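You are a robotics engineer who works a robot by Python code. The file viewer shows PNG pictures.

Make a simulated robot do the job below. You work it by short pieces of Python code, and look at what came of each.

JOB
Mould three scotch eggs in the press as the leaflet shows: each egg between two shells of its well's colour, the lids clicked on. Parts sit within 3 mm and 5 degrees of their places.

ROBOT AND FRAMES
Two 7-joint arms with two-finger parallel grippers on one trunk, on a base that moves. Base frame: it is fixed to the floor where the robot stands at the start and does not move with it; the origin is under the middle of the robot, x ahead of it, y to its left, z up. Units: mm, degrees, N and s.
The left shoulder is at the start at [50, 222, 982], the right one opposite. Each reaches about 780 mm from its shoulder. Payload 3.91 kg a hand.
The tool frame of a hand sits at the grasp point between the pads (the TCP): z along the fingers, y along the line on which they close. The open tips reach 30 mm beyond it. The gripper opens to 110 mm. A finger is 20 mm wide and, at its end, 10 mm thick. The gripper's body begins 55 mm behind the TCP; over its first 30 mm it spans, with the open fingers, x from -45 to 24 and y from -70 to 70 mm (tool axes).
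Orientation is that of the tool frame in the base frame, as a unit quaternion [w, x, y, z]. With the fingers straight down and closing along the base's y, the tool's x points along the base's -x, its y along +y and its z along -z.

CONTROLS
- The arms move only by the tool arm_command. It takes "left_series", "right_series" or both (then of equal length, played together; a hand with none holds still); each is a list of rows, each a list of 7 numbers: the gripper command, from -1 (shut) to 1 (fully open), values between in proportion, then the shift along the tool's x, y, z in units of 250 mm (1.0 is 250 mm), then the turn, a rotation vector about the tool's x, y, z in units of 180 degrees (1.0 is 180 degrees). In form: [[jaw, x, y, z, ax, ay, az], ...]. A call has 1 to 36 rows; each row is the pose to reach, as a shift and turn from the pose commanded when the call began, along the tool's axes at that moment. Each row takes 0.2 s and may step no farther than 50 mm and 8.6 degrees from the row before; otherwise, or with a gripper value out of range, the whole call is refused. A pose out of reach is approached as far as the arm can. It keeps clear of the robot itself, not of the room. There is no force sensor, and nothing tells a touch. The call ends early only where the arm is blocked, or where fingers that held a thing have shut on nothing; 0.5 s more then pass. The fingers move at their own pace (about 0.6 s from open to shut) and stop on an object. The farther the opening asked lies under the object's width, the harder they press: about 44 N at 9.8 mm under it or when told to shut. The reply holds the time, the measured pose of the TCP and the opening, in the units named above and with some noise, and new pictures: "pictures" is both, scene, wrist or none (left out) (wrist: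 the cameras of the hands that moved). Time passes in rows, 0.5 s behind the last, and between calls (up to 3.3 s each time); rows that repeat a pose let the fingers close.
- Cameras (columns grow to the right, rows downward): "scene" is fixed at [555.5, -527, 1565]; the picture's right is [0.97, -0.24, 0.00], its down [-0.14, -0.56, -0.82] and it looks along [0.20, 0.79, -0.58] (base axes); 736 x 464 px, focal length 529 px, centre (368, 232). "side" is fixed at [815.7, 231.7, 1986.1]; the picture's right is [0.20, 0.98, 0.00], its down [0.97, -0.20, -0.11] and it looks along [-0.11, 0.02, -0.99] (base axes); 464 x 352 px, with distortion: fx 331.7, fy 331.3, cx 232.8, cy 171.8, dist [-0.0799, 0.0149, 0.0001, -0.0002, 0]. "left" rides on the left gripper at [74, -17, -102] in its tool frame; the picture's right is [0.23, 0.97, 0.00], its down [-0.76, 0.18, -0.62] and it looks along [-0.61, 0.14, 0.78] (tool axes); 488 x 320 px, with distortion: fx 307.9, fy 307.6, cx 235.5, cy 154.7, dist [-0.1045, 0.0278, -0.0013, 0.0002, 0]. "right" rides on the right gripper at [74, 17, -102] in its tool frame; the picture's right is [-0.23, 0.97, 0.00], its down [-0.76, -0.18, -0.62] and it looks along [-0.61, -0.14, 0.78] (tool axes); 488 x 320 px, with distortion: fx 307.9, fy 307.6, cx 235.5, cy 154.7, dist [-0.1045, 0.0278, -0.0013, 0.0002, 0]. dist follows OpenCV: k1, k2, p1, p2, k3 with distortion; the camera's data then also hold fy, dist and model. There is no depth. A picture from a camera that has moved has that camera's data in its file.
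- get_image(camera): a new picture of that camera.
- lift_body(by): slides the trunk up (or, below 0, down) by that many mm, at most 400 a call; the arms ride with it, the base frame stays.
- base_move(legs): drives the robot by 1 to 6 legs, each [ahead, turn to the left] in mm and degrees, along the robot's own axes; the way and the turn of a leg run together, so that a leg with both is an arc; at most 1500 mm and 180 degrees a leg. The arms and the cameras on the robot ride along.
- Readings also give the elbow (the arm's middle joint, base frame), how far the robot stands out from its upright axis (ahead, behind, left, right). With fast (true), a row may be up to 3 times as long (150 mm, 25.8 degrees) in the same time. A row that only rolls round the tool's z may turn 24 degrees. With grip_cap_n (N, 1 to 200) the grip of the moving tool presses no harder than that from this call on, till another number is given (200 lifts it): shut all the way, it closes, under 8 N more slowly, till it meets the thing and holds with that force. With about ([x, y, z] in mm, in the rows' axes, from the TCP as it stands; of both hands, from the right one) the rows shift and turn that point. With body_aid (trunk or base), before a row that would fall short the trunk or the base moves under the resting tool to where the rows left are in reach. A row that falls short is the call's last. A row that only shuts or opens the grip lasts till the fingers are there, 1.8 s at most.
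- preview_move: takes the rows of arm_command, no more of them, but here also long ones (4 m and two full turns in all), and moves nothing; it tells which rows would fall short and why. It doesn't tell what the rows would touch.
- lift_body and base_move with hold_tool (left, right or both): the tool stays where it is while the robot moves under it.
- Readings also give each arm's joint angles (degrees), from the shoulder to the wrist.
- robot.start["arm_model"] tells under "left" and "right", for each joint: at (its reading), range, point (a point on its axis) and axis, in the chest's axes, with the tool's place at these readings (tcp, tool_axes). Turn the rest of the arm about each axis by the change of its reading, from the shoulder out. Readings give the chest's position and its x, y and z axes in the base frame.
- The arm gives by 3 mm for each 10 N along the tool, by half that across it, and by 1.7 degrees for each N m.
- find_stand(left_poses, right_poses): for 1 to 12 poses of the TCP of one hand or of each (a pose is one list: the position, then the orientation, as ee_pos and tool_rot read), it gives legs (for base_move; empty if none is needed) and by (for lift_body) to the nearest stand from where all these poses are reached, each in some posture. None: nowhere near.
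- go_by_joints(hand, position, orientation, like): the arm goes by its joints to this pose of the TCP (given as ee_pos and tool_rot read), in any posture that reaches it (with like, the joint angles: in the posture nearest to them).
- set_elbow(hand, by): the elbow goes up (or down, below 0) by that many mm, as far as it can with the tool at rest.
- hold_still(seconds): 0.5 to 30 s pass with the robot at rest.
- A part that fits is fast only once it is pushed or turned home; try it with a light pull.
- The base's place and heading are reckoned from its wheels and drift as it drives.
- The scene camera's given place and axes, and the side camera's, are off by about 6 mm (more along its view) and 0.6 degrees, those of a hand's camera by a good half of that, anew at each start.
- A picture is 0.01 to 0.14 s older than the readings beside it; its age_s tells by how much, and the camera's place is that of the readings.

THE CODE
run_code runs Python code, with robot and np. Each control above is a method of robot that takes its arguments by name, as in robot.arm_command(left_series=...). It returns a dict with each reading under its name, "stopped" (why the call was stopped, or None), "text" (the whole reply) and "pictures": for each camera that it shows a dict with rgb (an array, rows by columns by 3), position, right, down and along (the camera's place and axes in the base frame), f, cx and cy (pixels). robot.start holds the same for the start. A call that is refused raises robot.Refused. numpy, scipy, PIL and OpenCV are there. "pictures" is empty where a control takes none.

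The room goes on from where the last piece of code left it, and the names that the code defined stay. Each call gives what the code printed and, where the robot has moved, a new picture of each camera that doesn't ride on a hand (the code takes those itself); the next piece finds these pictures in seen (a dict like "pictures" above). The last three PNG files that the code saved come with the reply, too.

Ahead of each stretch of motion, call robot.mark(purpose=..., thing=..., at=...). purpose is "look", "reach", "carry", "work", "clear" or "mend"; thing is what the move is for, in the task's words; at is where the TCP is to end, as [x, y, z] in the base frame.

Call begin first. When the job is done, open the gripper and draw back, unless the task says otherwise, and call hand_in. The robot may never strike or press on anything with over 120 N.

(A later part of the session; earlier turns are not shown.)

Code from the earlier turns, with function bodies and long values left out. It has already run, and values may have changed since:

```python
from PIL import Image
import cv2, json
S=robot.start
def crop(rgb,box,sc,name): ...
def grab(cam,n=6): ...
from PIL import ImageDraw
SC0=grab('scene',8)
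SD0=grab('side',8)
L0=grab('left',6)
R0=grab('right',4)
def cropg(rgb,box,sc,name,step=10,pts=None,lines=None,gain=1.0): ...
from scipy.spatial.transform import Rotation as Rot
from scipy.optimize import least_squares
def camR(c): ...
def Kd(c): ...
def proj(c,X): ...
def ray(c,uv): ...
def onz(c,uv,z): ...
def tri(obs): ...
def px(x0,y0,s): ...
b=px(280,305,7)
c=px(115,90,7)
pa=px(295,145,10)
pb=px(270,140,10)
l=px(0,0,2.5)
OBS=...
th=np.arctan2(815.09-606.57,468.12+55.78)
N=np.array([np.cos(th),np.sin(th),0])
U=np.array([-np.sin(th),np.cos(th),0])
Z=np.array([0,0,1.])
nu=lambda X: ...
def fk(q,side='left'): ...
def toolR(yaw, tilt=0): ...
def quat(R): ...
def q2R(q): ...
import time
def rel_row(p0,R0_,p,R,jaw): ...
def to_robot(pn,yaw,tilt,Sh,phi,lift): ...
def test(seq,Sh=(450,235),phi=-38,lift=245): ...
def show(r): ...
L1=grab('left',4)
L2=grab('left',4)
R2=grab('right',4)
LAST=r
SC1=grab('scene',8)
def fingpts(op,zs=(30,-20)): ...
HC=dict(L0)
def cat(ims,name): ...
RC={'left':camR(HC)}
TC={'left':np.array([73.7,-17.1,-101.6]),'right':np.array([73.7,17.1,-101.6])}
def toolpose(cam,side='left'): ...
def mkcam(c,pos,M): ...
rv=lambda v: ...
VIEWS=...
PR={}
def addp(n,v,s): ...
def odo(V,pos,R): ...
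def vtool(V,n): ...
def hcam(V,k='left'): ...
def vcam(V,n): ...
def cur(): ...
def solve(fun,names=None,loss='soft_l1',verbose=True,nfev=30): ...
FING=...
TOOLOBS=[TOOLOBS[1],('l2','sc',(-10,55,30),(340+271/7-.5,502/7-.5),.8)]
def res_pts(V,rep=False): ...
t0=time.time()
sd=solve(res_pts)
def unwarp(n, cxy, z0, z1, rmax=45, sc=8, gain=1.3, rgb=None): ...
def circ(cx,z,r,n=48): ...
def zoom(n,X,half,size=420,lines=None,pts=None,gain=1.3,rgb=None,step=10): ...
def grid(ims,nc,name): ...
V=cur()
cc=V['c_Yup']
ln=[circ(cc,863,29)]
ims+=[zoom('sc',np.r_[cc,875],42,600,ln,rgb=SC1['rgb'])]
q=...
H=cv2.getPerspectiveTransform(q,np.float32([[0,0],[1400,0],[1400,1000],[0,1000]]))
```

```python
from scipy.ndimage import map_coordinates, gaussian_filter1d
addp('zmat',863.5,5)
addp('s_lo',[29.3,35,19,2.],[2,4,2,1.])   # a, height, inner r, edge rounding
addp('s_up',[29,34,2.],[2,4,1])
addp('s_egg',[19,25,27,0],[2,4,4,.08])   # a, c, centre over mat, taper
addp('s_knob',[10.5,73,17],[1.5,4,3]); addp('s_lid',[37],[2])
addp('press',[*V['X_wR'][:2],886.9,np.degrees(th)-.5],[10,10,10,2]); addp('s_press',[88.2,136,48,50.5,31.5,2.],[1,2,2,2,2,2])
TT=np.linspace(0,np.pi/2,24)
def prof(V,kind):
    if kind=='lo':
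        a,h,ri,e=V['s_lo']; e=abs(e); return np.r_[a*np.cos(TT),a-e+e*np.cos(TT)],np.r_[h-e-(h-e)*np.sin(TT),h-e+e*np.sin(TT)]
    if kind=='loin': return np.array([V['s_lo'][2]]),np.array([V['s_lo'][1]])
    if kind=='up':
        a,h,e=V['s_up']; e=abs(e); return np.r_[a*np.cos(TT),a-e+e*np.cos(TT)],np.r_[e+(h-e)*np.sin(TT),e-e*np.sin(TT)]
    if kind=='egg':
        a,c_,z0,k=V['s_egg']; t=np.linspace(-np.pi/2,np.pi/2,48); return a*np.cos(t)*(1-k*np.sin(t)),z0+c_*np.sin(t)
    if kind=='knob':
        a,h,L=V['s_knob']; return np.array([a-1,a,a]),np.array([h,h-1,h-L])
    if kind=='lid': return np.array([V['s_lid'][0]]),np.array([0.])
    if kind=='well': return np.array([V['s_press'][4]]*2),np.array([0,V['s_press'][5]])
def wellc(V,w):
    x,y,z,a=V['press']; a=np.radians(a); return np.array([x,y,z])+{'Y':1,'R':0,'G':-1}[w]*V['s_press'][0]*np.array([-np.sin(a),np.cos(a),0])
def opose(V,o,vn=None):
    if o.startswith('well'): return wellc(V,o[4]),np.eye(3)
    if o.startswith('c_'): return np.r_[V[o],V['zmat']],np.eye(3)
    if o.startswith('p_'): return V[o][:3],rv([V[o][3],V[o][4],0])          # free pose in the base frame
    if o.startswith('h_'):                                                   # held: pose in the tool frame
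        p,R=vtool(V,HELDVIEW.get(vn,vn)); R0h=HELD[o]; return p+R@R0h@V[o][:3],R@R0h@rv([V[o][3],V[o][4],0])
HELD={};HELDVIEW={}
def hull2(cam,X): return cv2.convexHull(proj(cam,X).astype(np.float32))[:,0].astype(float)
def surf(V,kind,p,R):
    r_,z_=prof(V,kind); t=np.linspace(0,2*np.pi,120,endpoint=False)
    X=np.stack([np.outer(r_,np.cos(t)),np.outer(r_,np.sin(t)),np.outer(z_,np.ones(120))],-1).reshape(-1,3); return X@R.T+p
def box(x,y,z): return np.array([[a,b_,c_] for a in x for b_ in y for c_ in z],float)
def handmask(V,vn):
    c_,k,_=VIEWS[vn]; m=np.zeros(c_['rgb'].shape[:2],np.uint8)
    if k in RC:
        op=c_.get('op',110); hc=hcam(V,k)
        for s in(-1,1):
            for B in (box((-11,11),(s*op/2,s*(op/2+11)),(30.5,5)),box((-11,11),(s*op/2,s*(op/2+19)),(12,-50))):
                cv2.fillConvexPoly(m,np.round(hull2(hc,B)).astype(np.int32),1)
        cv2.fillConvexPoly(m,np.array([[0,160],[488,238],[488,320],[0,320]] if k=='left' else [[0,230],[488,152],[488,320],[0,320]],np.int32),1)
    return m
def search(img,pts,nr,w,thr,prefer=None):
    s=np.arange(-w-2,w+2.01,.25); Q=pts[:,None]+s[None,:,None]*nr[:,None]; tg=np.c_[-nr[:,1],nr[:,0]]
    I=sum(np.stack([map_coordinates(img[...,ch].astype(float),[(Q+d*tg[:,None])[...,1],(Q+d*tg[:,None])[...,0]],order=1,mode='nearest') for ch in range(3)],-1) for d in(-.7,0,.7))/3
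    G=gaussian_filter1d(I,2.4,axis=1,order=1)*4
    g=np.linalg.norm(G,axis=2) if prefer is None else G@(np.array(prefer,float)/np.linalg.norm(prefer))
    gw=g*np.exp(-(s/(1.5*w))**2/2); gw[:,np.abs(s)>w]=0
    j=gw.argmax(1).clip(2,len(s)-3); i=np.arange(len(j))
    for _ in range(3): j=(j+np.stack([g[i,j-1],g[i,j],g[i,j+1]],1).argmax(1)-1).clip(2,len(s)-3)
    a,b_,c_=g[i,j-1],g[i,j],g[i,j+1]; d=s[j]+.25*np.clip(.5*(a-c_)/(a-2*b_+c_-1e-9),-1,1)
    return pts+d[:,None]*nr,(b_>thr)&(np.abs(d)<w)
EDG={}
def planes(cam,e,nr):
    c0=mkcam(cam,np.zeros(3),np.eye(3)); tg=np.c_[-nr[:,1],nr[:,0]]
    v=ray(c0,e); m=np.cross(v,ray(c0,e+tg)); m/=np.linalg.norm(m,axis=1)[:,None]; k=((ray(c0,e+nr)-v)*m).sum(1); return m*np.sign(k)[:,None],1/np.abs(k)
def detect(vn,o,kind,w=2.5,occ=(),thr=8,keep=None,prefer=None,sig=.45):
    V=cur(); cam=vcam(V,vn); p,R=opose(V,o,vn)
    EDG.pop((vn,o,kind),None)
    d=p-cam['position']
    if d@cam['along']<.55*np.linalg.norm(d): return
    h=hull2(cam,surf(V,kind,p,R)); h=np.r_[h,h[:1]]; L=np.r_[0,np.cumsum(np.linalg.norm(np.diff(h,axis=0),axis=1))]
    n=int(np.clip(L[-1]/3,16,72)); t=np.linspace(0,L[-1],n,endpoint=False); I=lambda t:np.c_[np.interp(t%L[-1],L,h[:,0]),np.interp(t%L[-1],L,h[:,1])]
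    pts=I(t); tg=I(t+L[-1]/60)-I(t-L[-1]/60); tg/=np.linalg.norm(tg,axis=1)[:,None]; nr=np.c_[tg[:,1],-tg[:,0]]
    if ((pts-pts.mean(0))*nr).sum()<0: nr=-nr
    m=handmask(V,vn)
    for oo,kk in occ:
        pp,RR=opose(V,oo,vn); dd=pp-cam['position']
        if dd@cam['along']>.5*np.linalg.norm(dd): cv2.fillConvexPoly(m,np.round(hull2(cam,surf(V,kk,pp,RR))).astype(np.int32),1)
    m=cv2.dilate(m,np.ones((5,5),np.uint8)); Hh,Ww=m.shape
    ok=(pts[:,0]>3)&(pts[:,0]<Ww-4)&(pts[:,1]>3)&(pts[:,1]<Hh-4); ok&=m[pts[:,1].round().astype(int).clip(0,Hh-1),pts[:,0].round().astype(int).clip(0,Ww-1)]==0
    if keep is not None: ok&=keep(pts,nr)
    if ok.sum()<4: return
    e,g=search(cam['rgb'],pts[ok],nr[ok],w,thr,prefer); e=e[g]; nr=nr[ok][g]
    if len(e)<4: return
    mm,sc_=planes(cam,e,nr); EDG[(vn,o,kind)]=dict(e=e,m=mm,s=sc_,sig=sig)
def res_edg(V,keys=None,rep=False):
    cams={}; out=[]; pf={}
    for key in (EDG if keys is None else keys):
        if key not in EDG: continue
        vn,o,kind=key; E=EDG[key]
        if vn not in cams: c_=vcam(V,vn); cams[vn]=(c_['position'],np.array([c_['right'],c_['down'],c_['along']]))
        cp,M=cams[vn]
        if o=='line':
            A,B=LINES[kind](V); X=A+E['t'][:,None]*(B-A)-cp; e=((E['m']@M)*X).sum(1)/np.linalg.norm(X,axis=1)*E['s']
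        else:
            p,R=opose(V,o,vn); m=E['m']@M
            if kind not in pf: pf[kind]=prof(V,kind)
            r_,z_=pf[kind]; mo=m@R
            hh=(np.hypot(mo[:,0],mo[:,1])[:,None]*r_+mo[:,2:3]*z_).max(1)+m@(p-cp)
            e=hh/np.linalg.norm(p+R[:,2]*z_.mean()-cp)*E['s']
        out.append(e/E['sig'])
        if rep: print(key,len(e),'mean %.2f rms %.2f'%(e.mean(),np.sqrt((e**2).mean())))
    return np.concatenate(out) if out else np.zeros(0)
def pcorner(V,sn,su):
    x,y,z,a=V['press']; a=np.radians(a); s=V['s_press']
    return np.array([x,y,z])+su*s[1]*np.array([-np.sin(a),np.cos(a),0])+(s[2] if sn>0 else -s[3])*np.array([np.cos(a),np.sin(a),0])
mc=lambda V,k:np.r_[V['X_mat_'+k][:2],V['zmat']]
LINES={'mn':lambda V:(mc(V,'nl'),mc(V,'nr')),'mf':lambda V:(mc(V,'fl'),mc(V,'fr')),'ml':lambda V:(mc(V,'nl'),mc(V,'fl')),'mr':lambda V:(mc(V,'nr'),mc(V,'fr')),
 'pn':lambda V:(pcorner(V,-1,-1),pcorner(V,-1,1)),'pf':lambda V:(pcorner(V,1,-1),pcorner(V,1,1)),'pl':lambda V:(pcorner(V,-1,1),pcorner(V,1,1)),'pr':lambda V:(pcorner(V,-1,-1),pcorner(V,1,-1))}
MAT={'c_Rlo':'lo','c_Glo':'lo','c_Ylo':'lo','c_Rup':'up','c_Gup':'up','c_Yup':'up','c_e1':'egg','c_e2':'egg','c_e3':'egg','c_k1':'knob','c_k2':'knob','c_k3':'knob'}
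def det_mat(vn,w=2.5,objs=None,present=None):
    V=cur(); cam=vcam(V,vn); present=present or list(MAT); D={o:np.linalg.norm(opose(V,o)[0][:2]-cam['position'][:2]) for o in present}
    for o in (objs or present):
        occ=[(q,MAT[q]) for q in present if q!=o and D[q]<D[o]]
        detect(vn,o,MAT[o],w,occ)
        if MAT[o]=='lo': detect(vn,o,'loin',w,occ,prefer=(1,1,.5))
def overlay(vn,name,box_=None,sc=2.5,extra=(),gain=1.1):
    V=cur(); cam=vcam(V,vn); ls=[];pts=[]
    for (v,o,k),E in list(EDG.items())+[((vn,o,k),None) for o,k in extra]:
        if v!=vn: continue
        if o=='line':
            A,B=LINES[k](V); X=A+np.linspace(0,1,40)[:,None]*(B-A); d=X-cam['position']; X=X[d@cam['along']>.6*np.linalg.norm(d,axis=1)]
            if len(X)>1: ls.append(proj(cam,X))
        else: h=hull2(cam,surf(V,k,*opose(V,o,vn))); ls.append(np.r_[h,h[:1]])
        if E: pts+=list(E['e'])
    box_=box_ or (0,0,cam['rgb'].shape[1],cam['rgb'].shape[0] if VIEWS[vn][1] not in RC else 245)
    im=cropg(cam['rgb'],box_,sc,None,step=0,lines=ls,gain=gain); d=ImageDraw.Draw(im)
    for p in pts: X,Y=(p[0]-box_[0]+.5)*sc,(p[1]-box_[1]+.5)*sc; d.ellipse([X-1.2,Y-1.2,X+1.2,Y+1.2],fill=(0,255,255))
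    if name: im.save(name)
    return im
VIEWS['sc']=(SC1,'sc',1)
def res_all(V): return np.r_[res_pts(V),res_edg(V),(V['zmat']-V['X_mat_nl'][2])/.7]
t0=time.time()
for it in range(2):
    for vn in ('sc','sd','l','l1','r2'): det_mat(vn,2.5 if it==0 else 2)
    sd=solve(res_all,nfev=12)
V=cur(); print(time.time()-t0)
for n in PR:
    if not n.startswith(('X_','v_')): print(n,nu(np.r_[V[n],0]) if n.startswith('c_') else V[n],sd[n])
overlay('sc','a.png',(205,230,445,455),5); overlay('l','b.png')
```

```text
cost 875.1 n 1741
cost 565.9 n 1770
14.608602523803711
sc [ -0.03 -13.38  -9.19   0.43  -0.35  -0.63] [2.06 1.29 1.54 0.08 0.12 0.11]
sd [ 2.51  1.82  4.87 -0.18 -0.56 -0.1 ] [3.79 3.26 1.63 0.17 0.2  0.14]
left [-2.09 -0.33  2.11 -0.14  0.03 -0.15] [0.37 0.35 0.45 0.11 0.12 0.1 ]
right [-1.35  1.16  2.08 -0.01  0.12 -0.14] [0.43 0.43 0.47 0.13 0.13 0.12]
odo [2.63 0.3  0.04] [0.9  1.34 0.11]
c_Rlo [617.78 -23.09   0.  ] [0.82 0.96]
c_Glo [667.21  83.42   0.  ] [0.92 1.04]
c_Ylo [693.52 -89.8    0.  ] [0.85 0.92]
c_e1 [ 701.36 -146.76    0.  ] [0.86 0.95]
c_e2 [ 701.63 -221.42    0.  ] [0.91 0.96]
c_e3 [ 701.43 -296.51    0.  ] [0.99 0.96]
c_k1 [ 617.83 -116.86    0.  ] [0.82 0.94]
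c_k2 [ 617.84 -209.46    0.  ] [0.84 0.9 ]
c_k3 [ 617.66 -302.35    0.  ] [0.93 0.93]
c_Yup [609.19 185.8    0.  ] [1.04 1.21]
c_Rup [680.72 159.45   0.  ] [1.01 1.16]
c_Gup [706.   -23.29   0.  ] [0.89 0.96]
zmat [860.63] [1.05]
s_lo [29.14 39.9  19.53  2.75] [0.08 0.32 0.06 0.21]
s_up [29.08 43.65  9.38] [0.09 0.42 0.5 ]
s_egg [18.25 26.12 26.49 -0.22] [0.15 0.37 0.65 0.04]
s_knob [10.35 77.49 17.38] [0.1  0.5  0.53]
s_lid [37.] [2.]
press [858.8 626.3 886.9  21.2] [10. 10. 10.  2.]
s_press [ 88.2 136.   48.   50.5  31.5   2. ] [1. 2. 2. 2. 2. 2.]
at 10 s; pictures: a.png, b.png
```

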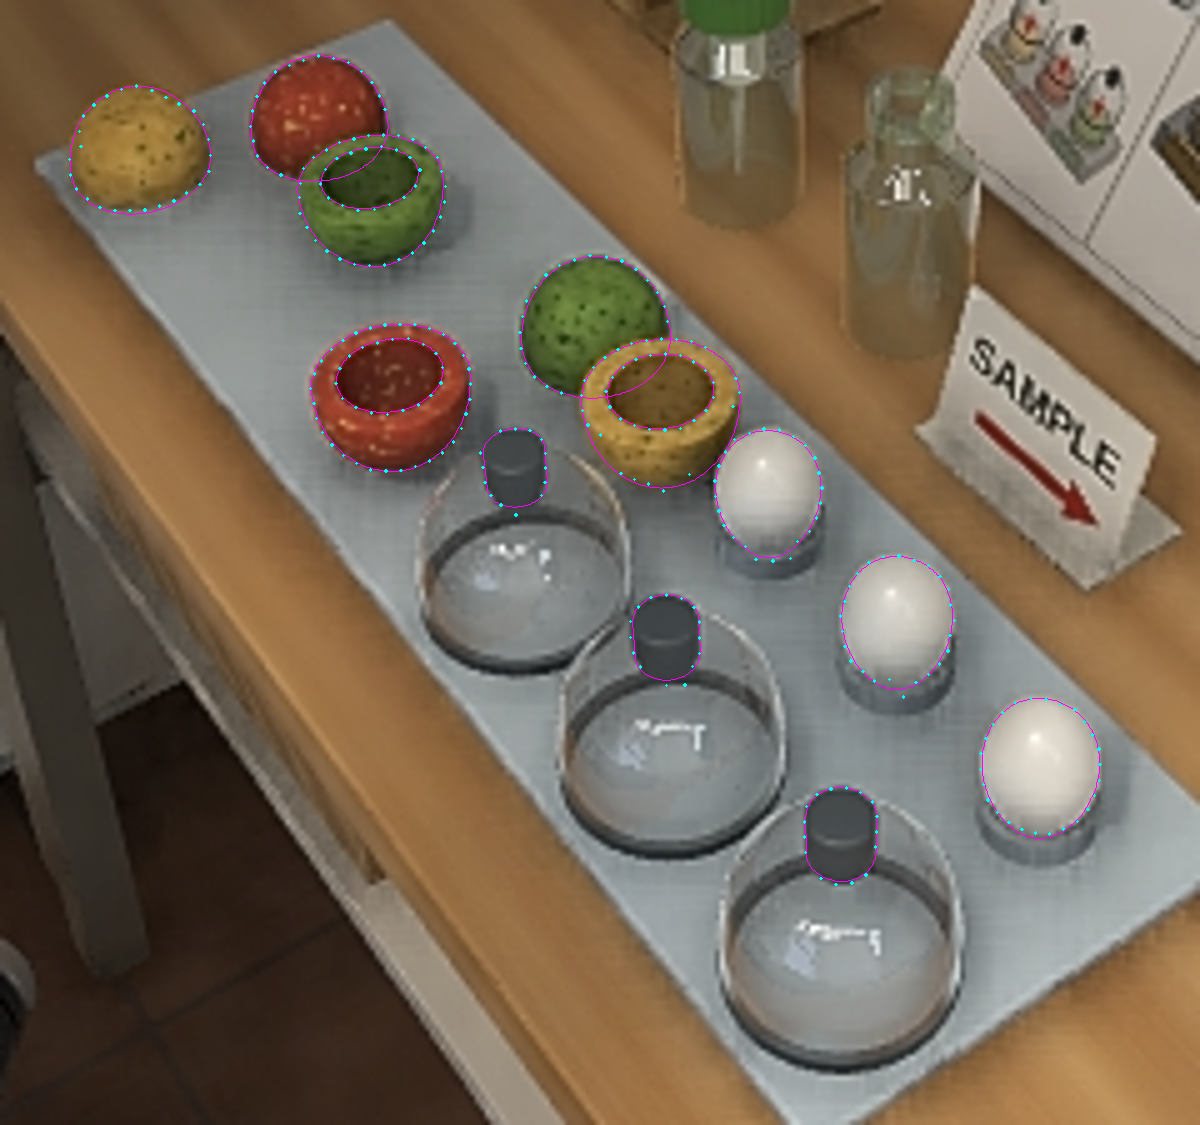

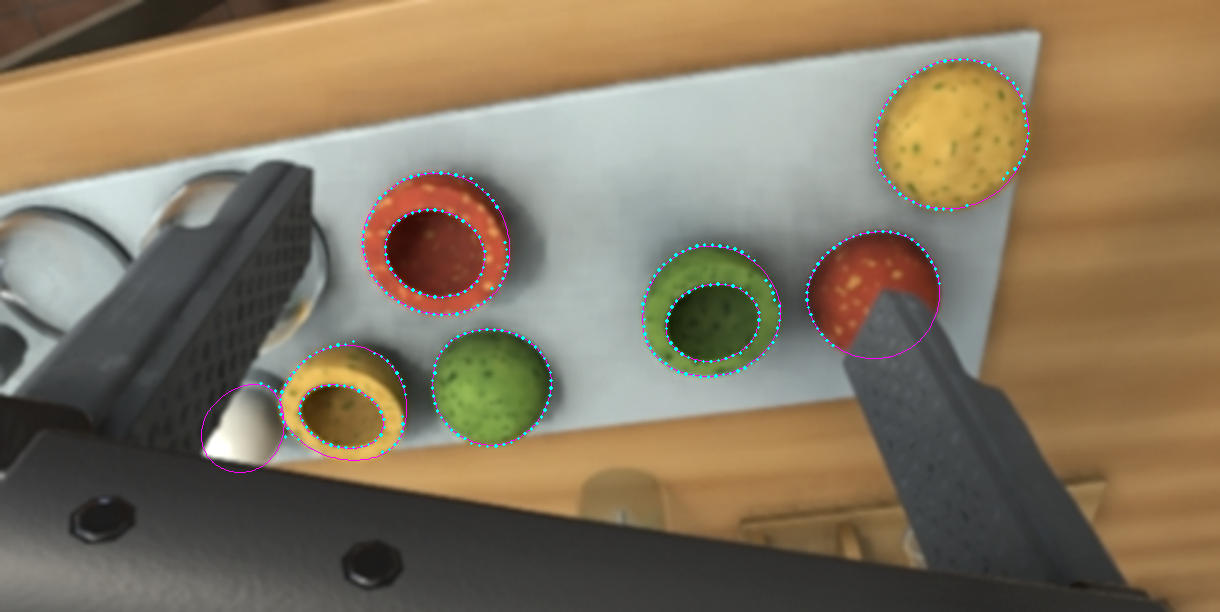

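```python
addp('s_lo',[29.2,36,19.5,2.,37],[2,4,2,.7,4]); addp('s_up',[29.1,39,2.,0],[2,4,.5,4]); addp('s_egg',[18.5,24.5,27,0],[2,4,4,.03]); PR['zmat'][0][:]=864.5; PR['s_knob'][0][1]=73.6
_prof=prof
def prof(V,kind):
    if kind=='lo':
        a,h,ri,e,c_=V['s_lo']; e=abs(e); T=TT/(np.pi/2)*np.arcsin(min(1,(h-e)/c_)); return np.r_[a*np.cos(T),a-e+e*np.cos(TT)],np.r_[h-e-c_*np.sin(T),h-e+e*np.sin(TT)]
    if kind=='up':
        a,h,e,z0=V['s_up']; e=abs(e); return np.r_[a*np.cos(TT),a-e+e*np.cos(TT)],np.r_[e+z0+(h-e-z0)*np.sin(TT),e-e*np.sin(TT)]
    return _prof(V,kind)
def det_line(vn,k,w=2.5,occ=(),t0=.03,t1=.97,thr=6,prefer=None,sig=.7,keep=None):
    V=cur(); cam=vcam(V,vn); A,B=LINES[k](V); t=np.linspace(t0,t1,int(np.linalg.norm(B-A)*(t1-t0)/7)+2); X=A+t[:,None]*(B-A); d=X-cam['position']
    EDG.pop((vn,'line',k),None)
    ok=d@cam['along']>.68*np.linalg.norm(d,axis=1)
    if keep is not None: ok&=keep(t)
    t=t[ok];X=X[ok]
    if len(t)<3: return
    pts=proj(cam,X); tg=proj(cam,X+(B-A)*.002)-pts; tg/=np.linalg.norm(tg,axis=1)[:,None]; nr=np.c_[tg[:,1],-tg[:,0]]
    cen=(mc(V,'nl')+mc(V,'fr'))/2 if k[0]=='m' else V['press'][:3]
    inw=proj(cam,X+(cen-(A+B)/2)*.02)-pts; nr*=-np.sign((inw*nr).sum(1))[:,None]
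    m=handmask(V,vn)
    for oo,kk in occ:
        pp,RR=opose(V,oo,vn); dd=pp-cam['position']
        if dd@cam['along']>.5*np.linalg.norm(dd):
            Xs=surf(V,kk,pp,RR)
            if kk=='knob': Xs=np.r_[Xs,circ([0,0],0,39)@RR.T+pp,circ([0,0],35,37)@RR.T+pp,circ([0,0],52,24)@RR.T+pp]
            cv2.fillConvexPoly(m,np.round(hull2(cam,Xs)).astype(np.int32),1)
    m=cv2.dilate(m,np.ones((9,9),np.uint8)); Hh,Ww=m.shape
    ok=(pts[:,0]>3)&(pts[:,0]<Ww-4)&(pts[:,1]>3)&(pts[:,1]<Hh-4); ok&=m[pts[:,1].round().astype(int).clip(0,Hh-1),pts[:,0].round().astype(int).clip(0,Ww-1)]==0
    if ok.sum()<3: return
    e,g=search(cam['rgb'],pts[ok],nr[ok],w,thr,(1,0,-1) if prefer is None else prefer)
    if g.sum()<3: return
    mm,sc_=planes(cam,e[g],nr[ok][g]); EDG[(vn,'line',k)]=dict(e=e[g],m=mm,s=sc_,sig=sig,t=t[ok][g])
ALLOCC=list(MAT.items())
def res_all(V):
    e=[(wellc(V,w)+[0,0,V['s_press'][5]/2]-V['X_w'+w])/1. for w in 'YRG']+[(pcorner(V,a_,b_)-V['X_p_'+k])/1. for k,a_,b_ in(('nl',-1,1),('nr',-1,-1),('fl',1,1),('fr',1,-1))]
    return np.r_[res_pts(V),res_edg(V),(V['zmat']-V['X_mat_nl'][2])/1.5,np.concatenate(e)]
OBS['p_fr'].pop('sc')
for it in range(2):
    for vn in ('sc','sd','l','l1','r2'): det_mat(vn,2)
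    for vn,ks in (('sc',['mf','ml']),('l',['mf','ml']),('l1',['mf','ml','mr']),('r2',['mf']),('sd',['mn','ml','mr'])):
        for k in ks: det_line(vn,k,occ=ALLOCC)
    for vn,ks in (('sc',['pl','pf']),('sd',['pl','pf']),('l2',['pf'])):
        for k in ks: det_line(vn,k,t0=.08)
    for vn in('sc','l2'):
        for w in 'YRG': detect(vn,'well'+w,'well',2,thr=3,prefer=(1,1,1))
    sd=solve(res_all,nfev=12)
def report(sd=None,skip=('X_','v_')):
    V=cur()
    for n in PR:
        if not n.startswith(skip) and (sd is None or n in sd): print(n,nu(np.r_[V[n],0])[:2] if n.startswith('c_') else (np.r_[nu(V[n][:3]),V[n][3:]] if n.startswith('p_') else V[n]),'+-',sd[n] if sd else '')
    print('wells',[nu(wellc(V,w)) for w in 'YRG'])
report(sd); V=cur(); print(V['X_mat_nl'])
overlay('sc','a.png',(205,145,465,464),4); overlay('l2','b.png',(350,0,488,100),8)
```

```text
cost 627.6 n 2228
cost 565.6 n 2240
sc [  0.38 -12.68 -10.16   0.37  -0.35  -0.53] +- [2.   1.22 1.48 0.07 0.11 0.1 ]
sd [ 2.06  2.31  3.68 -0.18 -0.59 -0.07] +- [3.41 3.09 1.51 0.16 0.17 0.13]
left [-2.11 -0.57  2.1  -0.05  0.02 -0.11] +- [0.36 0.34 0.44 0.1  0.11 0.1 ]
right [-1.29  0.82  1.98  0.13  0.14 -0.16] +- [0.42 0.43 0.47 0.13 0.13 0.12]
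odo [2.91 0.59 0.  ] +- [0.87 1.28 0.1 ]
c_Rlo [618.5  -23.23] +- [0.79 0.93]
c_Glo [668.    83.31] +- [0.87 1.  ]
c_Ylo [694.37 -90.04] +- [0.82 0.89]
c_e1 [ 702.09 -147.38] +- [0.83 0.92]
c_e2 [ 702.11 -222.25] +- [0.89 0.93]
c_e3 [ 701.91 -297.52] +- [0.96 0.93]
c_k1 [ 618.53 -117.18] +- [0.8  0.91]
c_k2 [ 618.57 -209.99] +- [0.82 0.88]
c_k3 [ 618.4  -302.98] +- [0.91 0.9 ]
c_Yup [610.   185.67] +- [0.98 1.15]
c_Rup [681.36 159.27] +- [0.96 1.1 ]
c_Gup [706.62 -23.4 ] +- [0.85 0.92]
zmat [865.36] +- [1.01]
s_lo [28.98 34.89 19.55  2.1  39.8 ] +- [0.08 0.35 0.06 0.21 0.47]
s_up [28.85 38.82  2.46  4.08] +- [0.11 0.47 0.41 0.85]
s_egg [18.76 23.71 26.47  0.01] +- [0.11 0.4  0.62 0.03]
s_knob [10.36 72.65 17.39] +- [0.1  0.51 0.53]
s_lid [37.] +- [2.]
press [859.14 627.68 887.24  21.6 ] +- [1.3  1.49 1.42 0.17]
s_press [ 88.15 136.1   46.35  51.24  29.3    4.33] +- [0.32 0.59 0.36 0.88 0.17 0.47]
wells [array([1030.52,  353.62,  887.24]), array([1030.36,  265.47,  887.24]), array([1030.19,  177.32,  887.24])]
[452.49 417.95 863.83]
at 10 s; pictures: a.png, b.png
```

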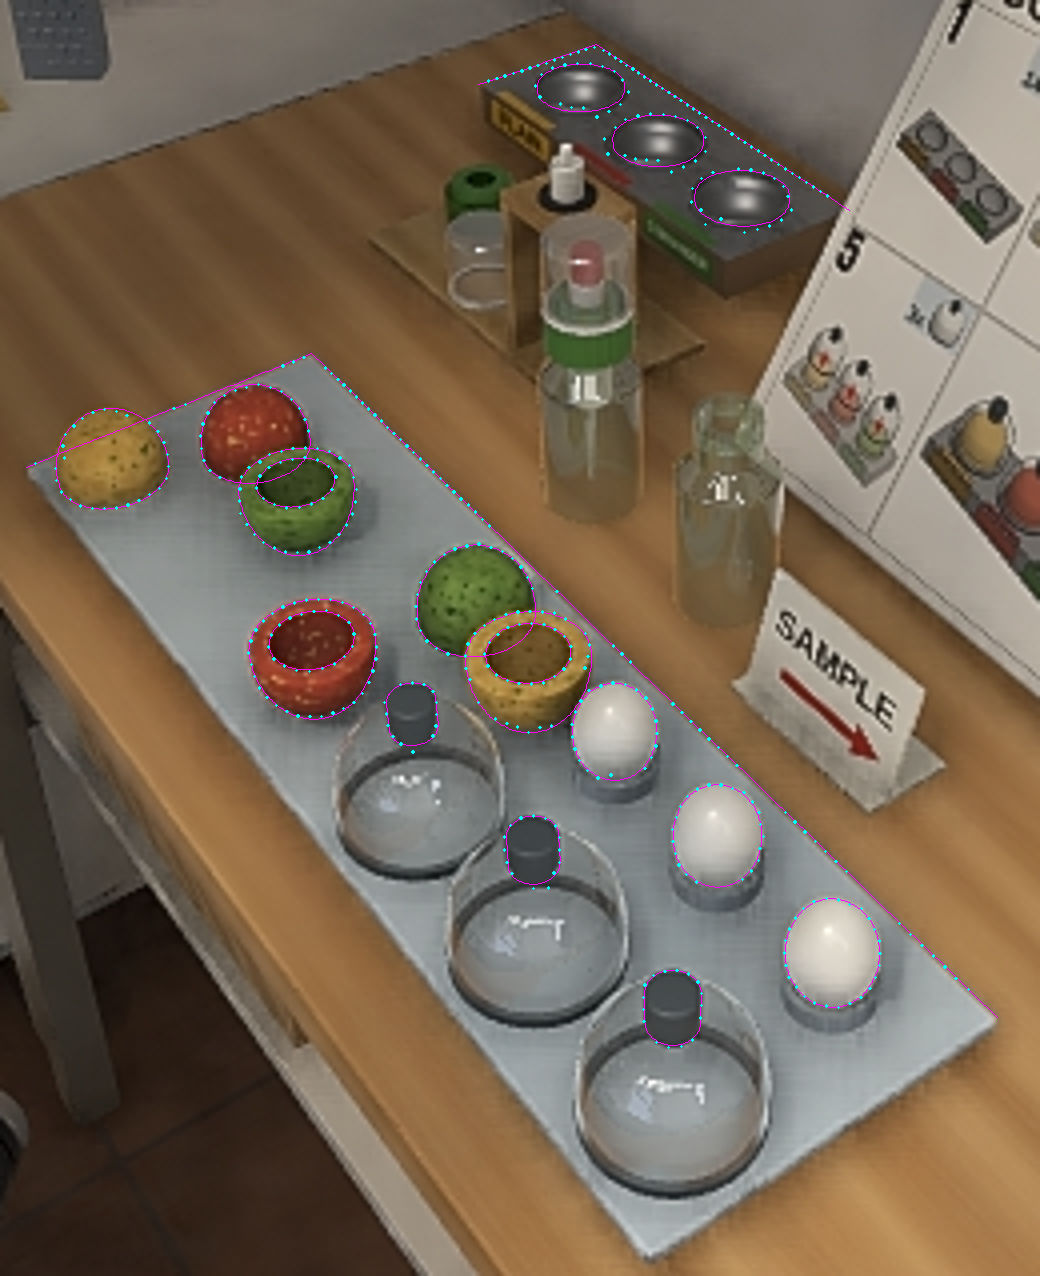

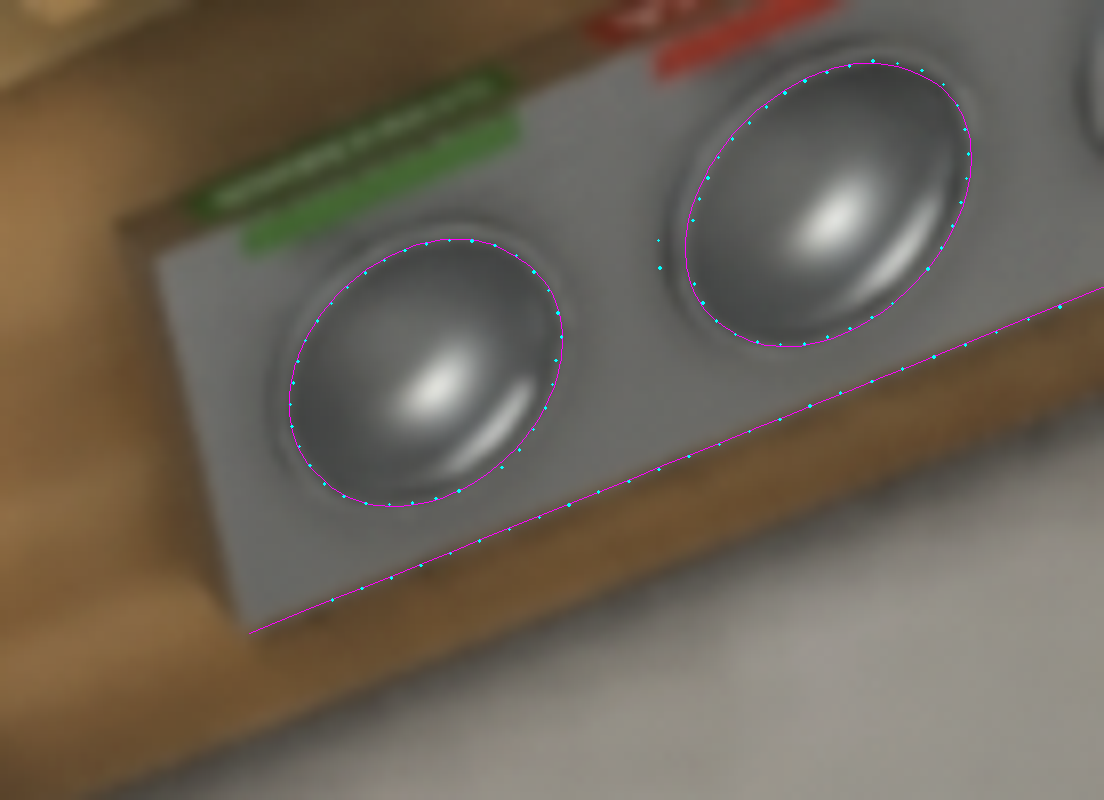

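```python
for k in [k for k in EDG if k[2]=='well']: EDG.pop(k)
addp('s_win',[28.5],[2]); PR['s_press'][0][4:]=[31.5,3]; PR['s_press'][1][5]=3; PR['s_press'][2][5]=1
_prof2=prof
def prof(V,kind):
    if kind=='wellin': return np.array([V['s_win'][0]]),np.array([V['s_press'][5]])
    return _prof2(V,kind)
for w in 'RG': detect('l2','well'+w,'wellin',1.5,thr=3,prefer=(1,1,1))
from scipy.spatial.transform import Slerp
THD=np.degrees(th); B3=lambda n,u,z:n*N+u*U+z*Z
TR=lambda yaw,tilt:toolR(yaw+THD,tilt)
CMD={}
def meas(r,side,cam=None):
    p=np.array(r[side+'_ee_pos']);R=q2R(r[side+'_tool_rot'])
    if cam is not None:
        p2,R2_=toolpose(cam,side); p=(p+p2)/2; R=Rot.from_matrix([R,R2_]).mean().as_matrix()
    return p,R
CMD['left']=[*meas(LAST,'left',L2),110.]; CMD['right']=[*meas(LAST,'right',R2),110.]
def plan(wps,side='left',v=44,w=7.5,smooth=25,n=None,ramp=2.5,start=None):
    # wps: (p,R,opening); returns poses on a rounded path, eased at both ends
    st=start or CMD[side]; W_=[tuple(st)]
    for p,R,o in wps: W_.append((np.array(p,float),W_[-1][1] if R is None else R,W_[-1][2] if o is None else o))
    Ps=np.array([x[0] for x in W_]); Rs=Rot.from_matrix([x[1] for x in W_]); Os=np.array([x[2] for x in W_])
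    d=np.maximum(np.maximum(np.linalg.norm(np.diff(Ps,axis=0),axis=1),np.degrees((Rs[:-1].inv()*Rs[1:]).magnitude())*v/w),1e-3); Lc=np.r_[0,np.cumsum(d)]
    s=np.linspace(0,Lc[-1],600); Q=Slerp(Lc,Rs)(np.clip(s,0,Lc[-1])).as_quat()
    for i in range(1,len(Q)):
        if Q[i]@Q[i-1]<0: Q[i]*=-1
    A=np.c_[np.stack([np.interp(s,Lc,Ps[:,i]) for i in range(3)],1),Q]
    if len(wps)>1 and smooth:
        pad=np.r_[2*A[0]-A[:0:-1],A,2*A[-1]-A[-2::-1]]; A=gaussian_filter1d(pad,smooth/(s[1]),axis=0)[599:1199]
    nn=n or max(2,int(np.ceil(Lc[-1]/v+ramp))); t=np.linspace(0,nn,2000); rr=min(ramp,nn/2)
    vel=np.minimum(1,np.minimum(t,nn-t)/rr); c_=np.cumsum(vel); c_=c_/c_[-1]*Lc[-1]; si=np.interp(np.arange(1,nn+1),t,c_)
    out=[]
    for x in si:
        a_=np.array([np.interp(x,s,A[:,i]) for i in range(7)]); out.append((a_[:3],Rot.from_quat(a_[3:]).as_matrix(),np.interp(x,Lc,Os)))
    out[-1]=W_[-1]; return out
def rows(ps,side='left'): return [[float(x) for x in rel_row(CMD[side][0],CMD[side][1],p,R,np.clip(o/55-1,-1,1))] for p,R,o in ps]
def prev(ps): return robot.preview_move(left_series=rows(ps)).get('left hand would fall short')
LOG=[]
def run(ps,right=None,view=None,sync=None,**kw):
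    global LAST
    a=dict(left_series=rows(ps),**kw)
    if right: a['right_series']=rows(right,'right')
    r=robot.arm_command(**a); LAST=r; CMD['left']=list(ps[-1])
    if right: CMD['right']=list(right[-1])
    cam=None
    if view:
        cam=grab('left',4); cam['op']=r['left_opening']; cam['rd']=r; VIEWS[view]=(cam,'left',0); addp('v_'+view,np.zeros(6),[.5,.5,.5,.08,.08,.08]); cam['tp']=meas(r,'left',cam)
    p,R=meas(r,'left'); e=p-CMD['left'][0]; er=np.degrees(Rot.from_matrix(R@CMD['left'][1].T).as_rotvec())
    print('t',r['time'],'stop',r['stopped'],'nuz',nu(p),'err',nu(e),er,'camerr',None if cam is None else nu(toolpose(cam)[0]-CMD['left'][0]),'op',r['left_opening'],'\n  q',r['left_joint angles'],'elbow',nu(r['left_elbow']),'chest',r['chest position'])
    extra={k:v for k,v in r.items() if k not in S and k not in('pictures','text')}
    if extra: print(extra)
    LOG.append((r['time'],CMD['left'][0].copy(),CMD['left'][1].copy(),p,R,cam))
    if sync: CMD['left'][:2]=meas(r,'left',cam)
    if r['stopped']: raise RuntimeError(r['text'])
    return r
V=cur()
R=TR(22,15); g=np.r_[V['c_Rlo'],V['zmat']+V['s_lo'][1]-5.5]; hov=g-R[:,2]*(30+42)
ps=plan([(hov-R[:,2]*70,R,76),(hov,R,72)])
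Rb=rv([0,0,-18]); pr=plan([(np.array([218.4,178.1,0])+Rb@[285,-425,1135],toolR(-48),110)],'right',n=len(ps))
print(len(ps),robot.preview_move(left_series=rows(ps),right_series=rows(pr,'right'))['text'])
```

```text
13 every row is in reach
at 10 s; pictures: scene, side
```

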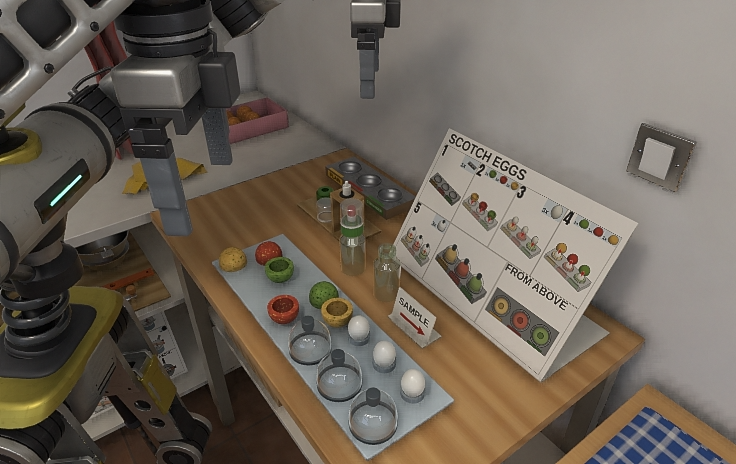

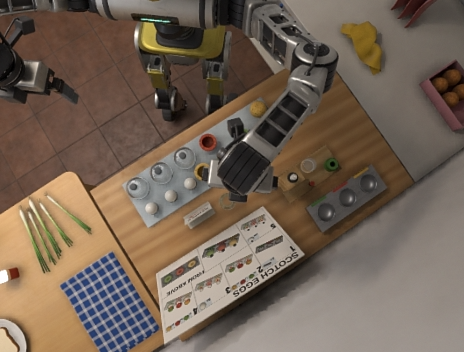

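```python
def mark(purpose,thing,at): robot.mark(purpose=purpose,thing=thing,at=[round(float(x),1) for x in at])
mark('reach','red lower shell',g-R[:,2]*30)
run(ps,right=pr,view='a1',grip_cap_n=10)
det_mat('a1',4)
overlay('a1','a.png')
```

```text
t 13.1 stop None nuz [600.48 -28.91 964.2 ] err [-0.75  1.3  -0.1 ] [-0.07 -0.26 -0.13] camerr [-1.11  0.31  1.21] op 73.9 
  q [109.0, 22.8, -126.5, 126.2, -97.7, 71.0, -17.5] elbow [ 717.52  125.89 1307.5 ] chest [217.7, 178.4, 1226.6]
{"left joints allow a turn about the tool's z of": [150.0, -190.0], "right joints allow a turn about the tool's z of": [290.0, -40.0]}
at 13 s; pictures: scene, side, a.png
```

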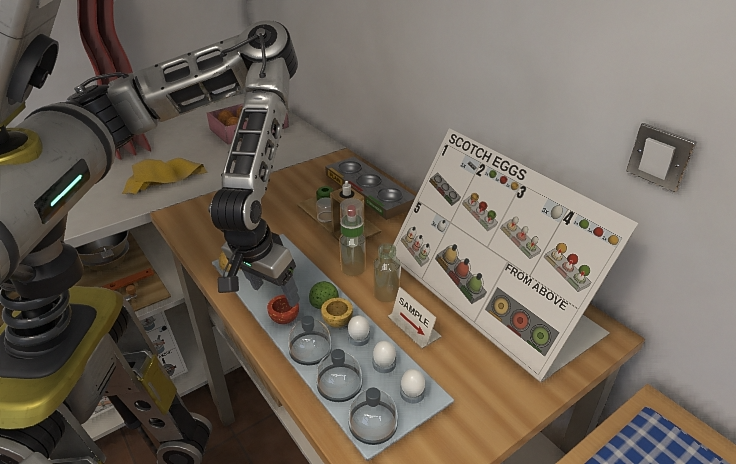

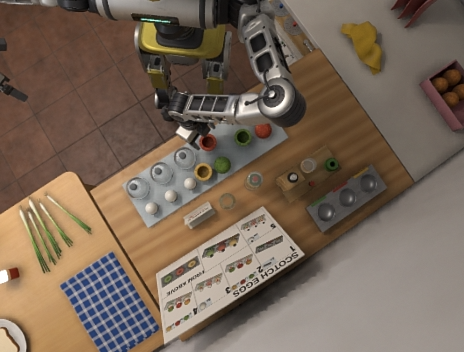

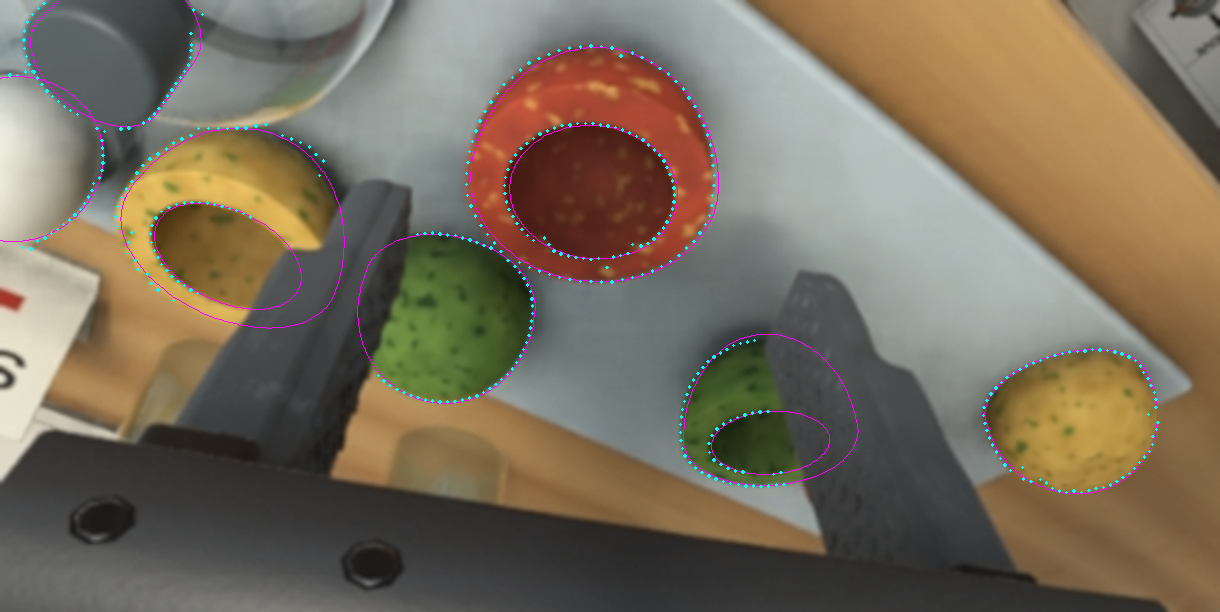

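```python
for it in range(2):
    sd=solve(res_all,nfev=10); det_mat('a1',2)
sd=solve(res_all,nfev=10); report(sd); V=cur(); print(V['v_a1'],sd['v_a1'])
res_edg(V,[k for k in EDG if k[0]=='a1'],True)
hc=hcam(V); ln=[proj(hc,f) for f in fingpts(73.9)]; im=VIEWS['a1'][0]['rgb']
cat([cropg(im,(90,50,190,190),6,None,lines=ln,gain=1.8),cropg(im,(285,90,385,230),6,None,lines=ln,gain=1.8)],'b.png')
overlay('a1','a.png')
```

```text
cost 853.3 n 2616
cost 634.6 n 2605
cost 631.6 n 2607
sc [ -0.5  -13.33  -9.02   0.39  -0.36  -0.53] +- [1.75 1.09 1.3  0.06 0.1  0.09]
sd [ 2.43  2.15  4.96 -0.21 -0.58 -0.06] +- [3.41 3.02 1.35 0.15 0.17 0.12]
left [-2.14 -0.41  2.25 -0.11  0.   -0.11] +- [0.32 0.28 0.42 0.07 0.1  0.08]
right [-1.34  0.89  1.94  0.12  0.12 -0.13] +- [0.39 0.39 0.47 0.11 0.12 0.11]
odo [ 3.39 -0.36  0.01] +- [0.61 0.87 0.08]
c_Rlo [618.34 -24.06] +- [0.46 0.49]
c_Glo [667.84  82.47] +- [0.54 0.57]
c_Ylo [694.02 -90.56] +- [0.51 0.5 ]
c_e1 [ 701.93 -147.34] +- [0.56 0.52]
c_e2 [ 701.97 -222.43] +- [0.64 0.58]
c_e3 [ 701.85 -297.57] +- [0.73 0.61]
c_k1 [ 618.37 -117.4 ] +- [0.51 0.47]
c_k2 [ 618.36 -210.29] +- [0.57 0.51]
c_k3 [ 618.22 -303.18] +- [0.69 0.55]
c_Yup [609.77 184.81] +- [0.63 0.68]
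c_Rup [681.03 158.41] +- [0.63 0.65]
c_Gup [706.16 -24.01] +- [0.52 0.52]
zmat [865.73] +- [0.7]
s_lo [29.12 34.8  19.61  2.28 38.91] +- [0.06 0.25 0.04 0.12 0.27]
s_up [28.77 37.7   2.41  5.82] +- [0.08 0.27 0.38 0.54]
s_egg [18.73 24.71 25.77 -0.01] +- [0.09 0.31 0.52 0.02]
s_knob [10.58 72.59 17.09] +- [0.05 0.34 0.27]
s_lid [37.] +- [2.]
press [858.41 626.33 886.96  21.68] +- [1.1  1.25 1.18 0.17]
s_press [ 88.16 136.16  46.97  50.78  31.5    3.4 ] +- [0.33 0.6  0.47 0.91 2.   0.65]
s_win [29.85] +- [0.13]
wells [array([1029.21,  352.65,  886.96]), array([1029.18,  264.49,  886.96]), array([1029.15,  176.33,  886.96])]
[-0.23  0.22 -0.25  0.01  0.    0.02] [0.42 0.44 0.38 0.06 0.06 0.06]
('a1', 'c_Rlo', 'lo') 71 mean -0.14 rms 0.38
('a1', 'c_Rlo', 'loin') 61 mean -0.12 rms 0.25
('a1', 'c_Glo', 'lo') 35 mean 0.05 rms 0.53
('a1', 'c_Glo', 'loin') 22 mean -0.03 rms 0.24
('a1', 'c_Ylo', 'lo') 37 mean 0.02 rms 0.77
('a1', 'c_Ylo', 'loin') 27 mean 0.07 rms 0.16
('a1', 'c_Gup', 'up') 45 mean -0.09 rms 0.18
('a1', 'c_Yup', 'up') 62 mean 0.06 rms 0.33
('a1', 'c_e1', 'egg') 22 mean -0.20 rms 0.60
('a1', 'c_k1', 'knob') 38 mean -0.12 rms 0.59
at 13 s; pictures: b.png, a.png
```

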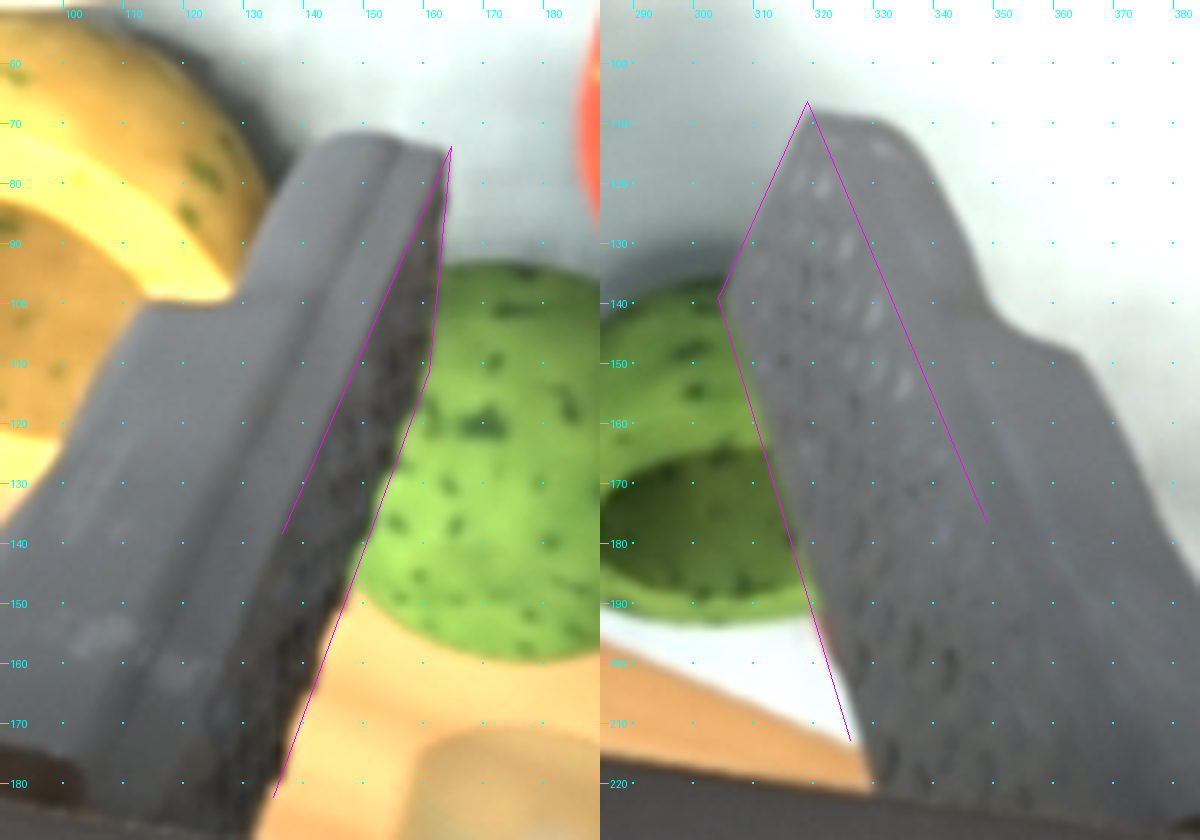

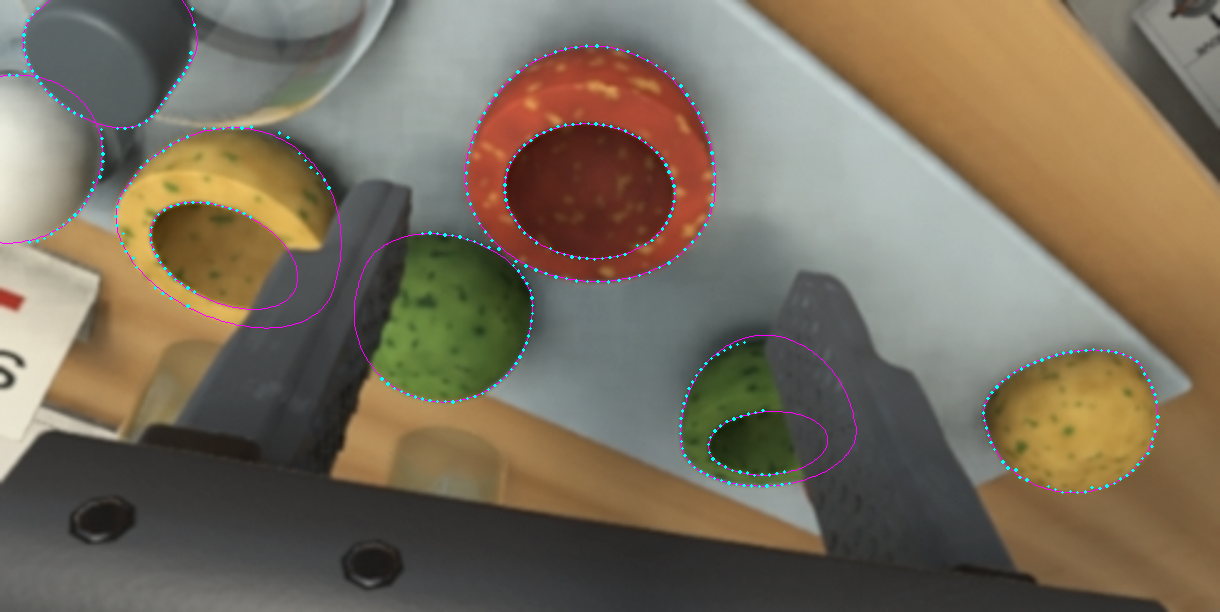

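```python
def resync(vn):
    p,R=vtool(cur(),vn); print('resync',nu(p-CMD['left'][0])); CMD['left'][:2]=p,R
resync('a1'); V=cur()
def grasp_pose(c_xy,z,R,pt): return np.r_[c_xy,z]-R@np.array(pt,float)
R=TR(22,15); gp=grasp_pose(V['c_Rlo'],V['zmat']+V['s_lo'][1]-2.3,R,(1.5,0,26))
mark('reach','red lower shell',gp)
ps=plan([(gp-R[:,2]*15,R,70),(gp,R,70)],v=20,smooth=5)
run(ps,view='a2')
detect('a2','c_Rlo','lo',3); detect('a2','c_Rlo','loin',3,prefer=(1,1,.5))
def locview(vn,extra=(),**k):
    ks=[k for k in EDG if k[0]==vn]; return solve(lambda V:res_edg(V,ks),['v_'+vn]+list(extra),**k)
locview('a2'); V=cur(); p,Rt=vtool(V,'a2'); print('contact in tool',Rt.T@(np.r_[V['c_Rlo'],V['zmat']+V['s_lo'][1]-2.3]-p))
overlay('a2','a.png')
```

```text
resync [-1.06  1.09  0.3 ]
t 14.5 stop None nuz [613.77 -26.88 923.7 ] err [ 0.32 -0.84 -0.03] [ 0.13  0.22 -0.37] camerr [ 2.04 -0.61 -0.07] op 71.1 
  q [102.1, 24.4, -128.5, 122.3, -104.4, 70.1, -19.1] elbow [ 728.95  130.27 1271.7 ] chest [217.6, 177.4, 1224.4]
{"left joints allow a turn about the tool's z of": [150.0, -200.0]}
cost 52.4 n 146
contact in tool [ 2.16  1.54 26.13]
at 14 s; pictures: scene, side, a.png
```

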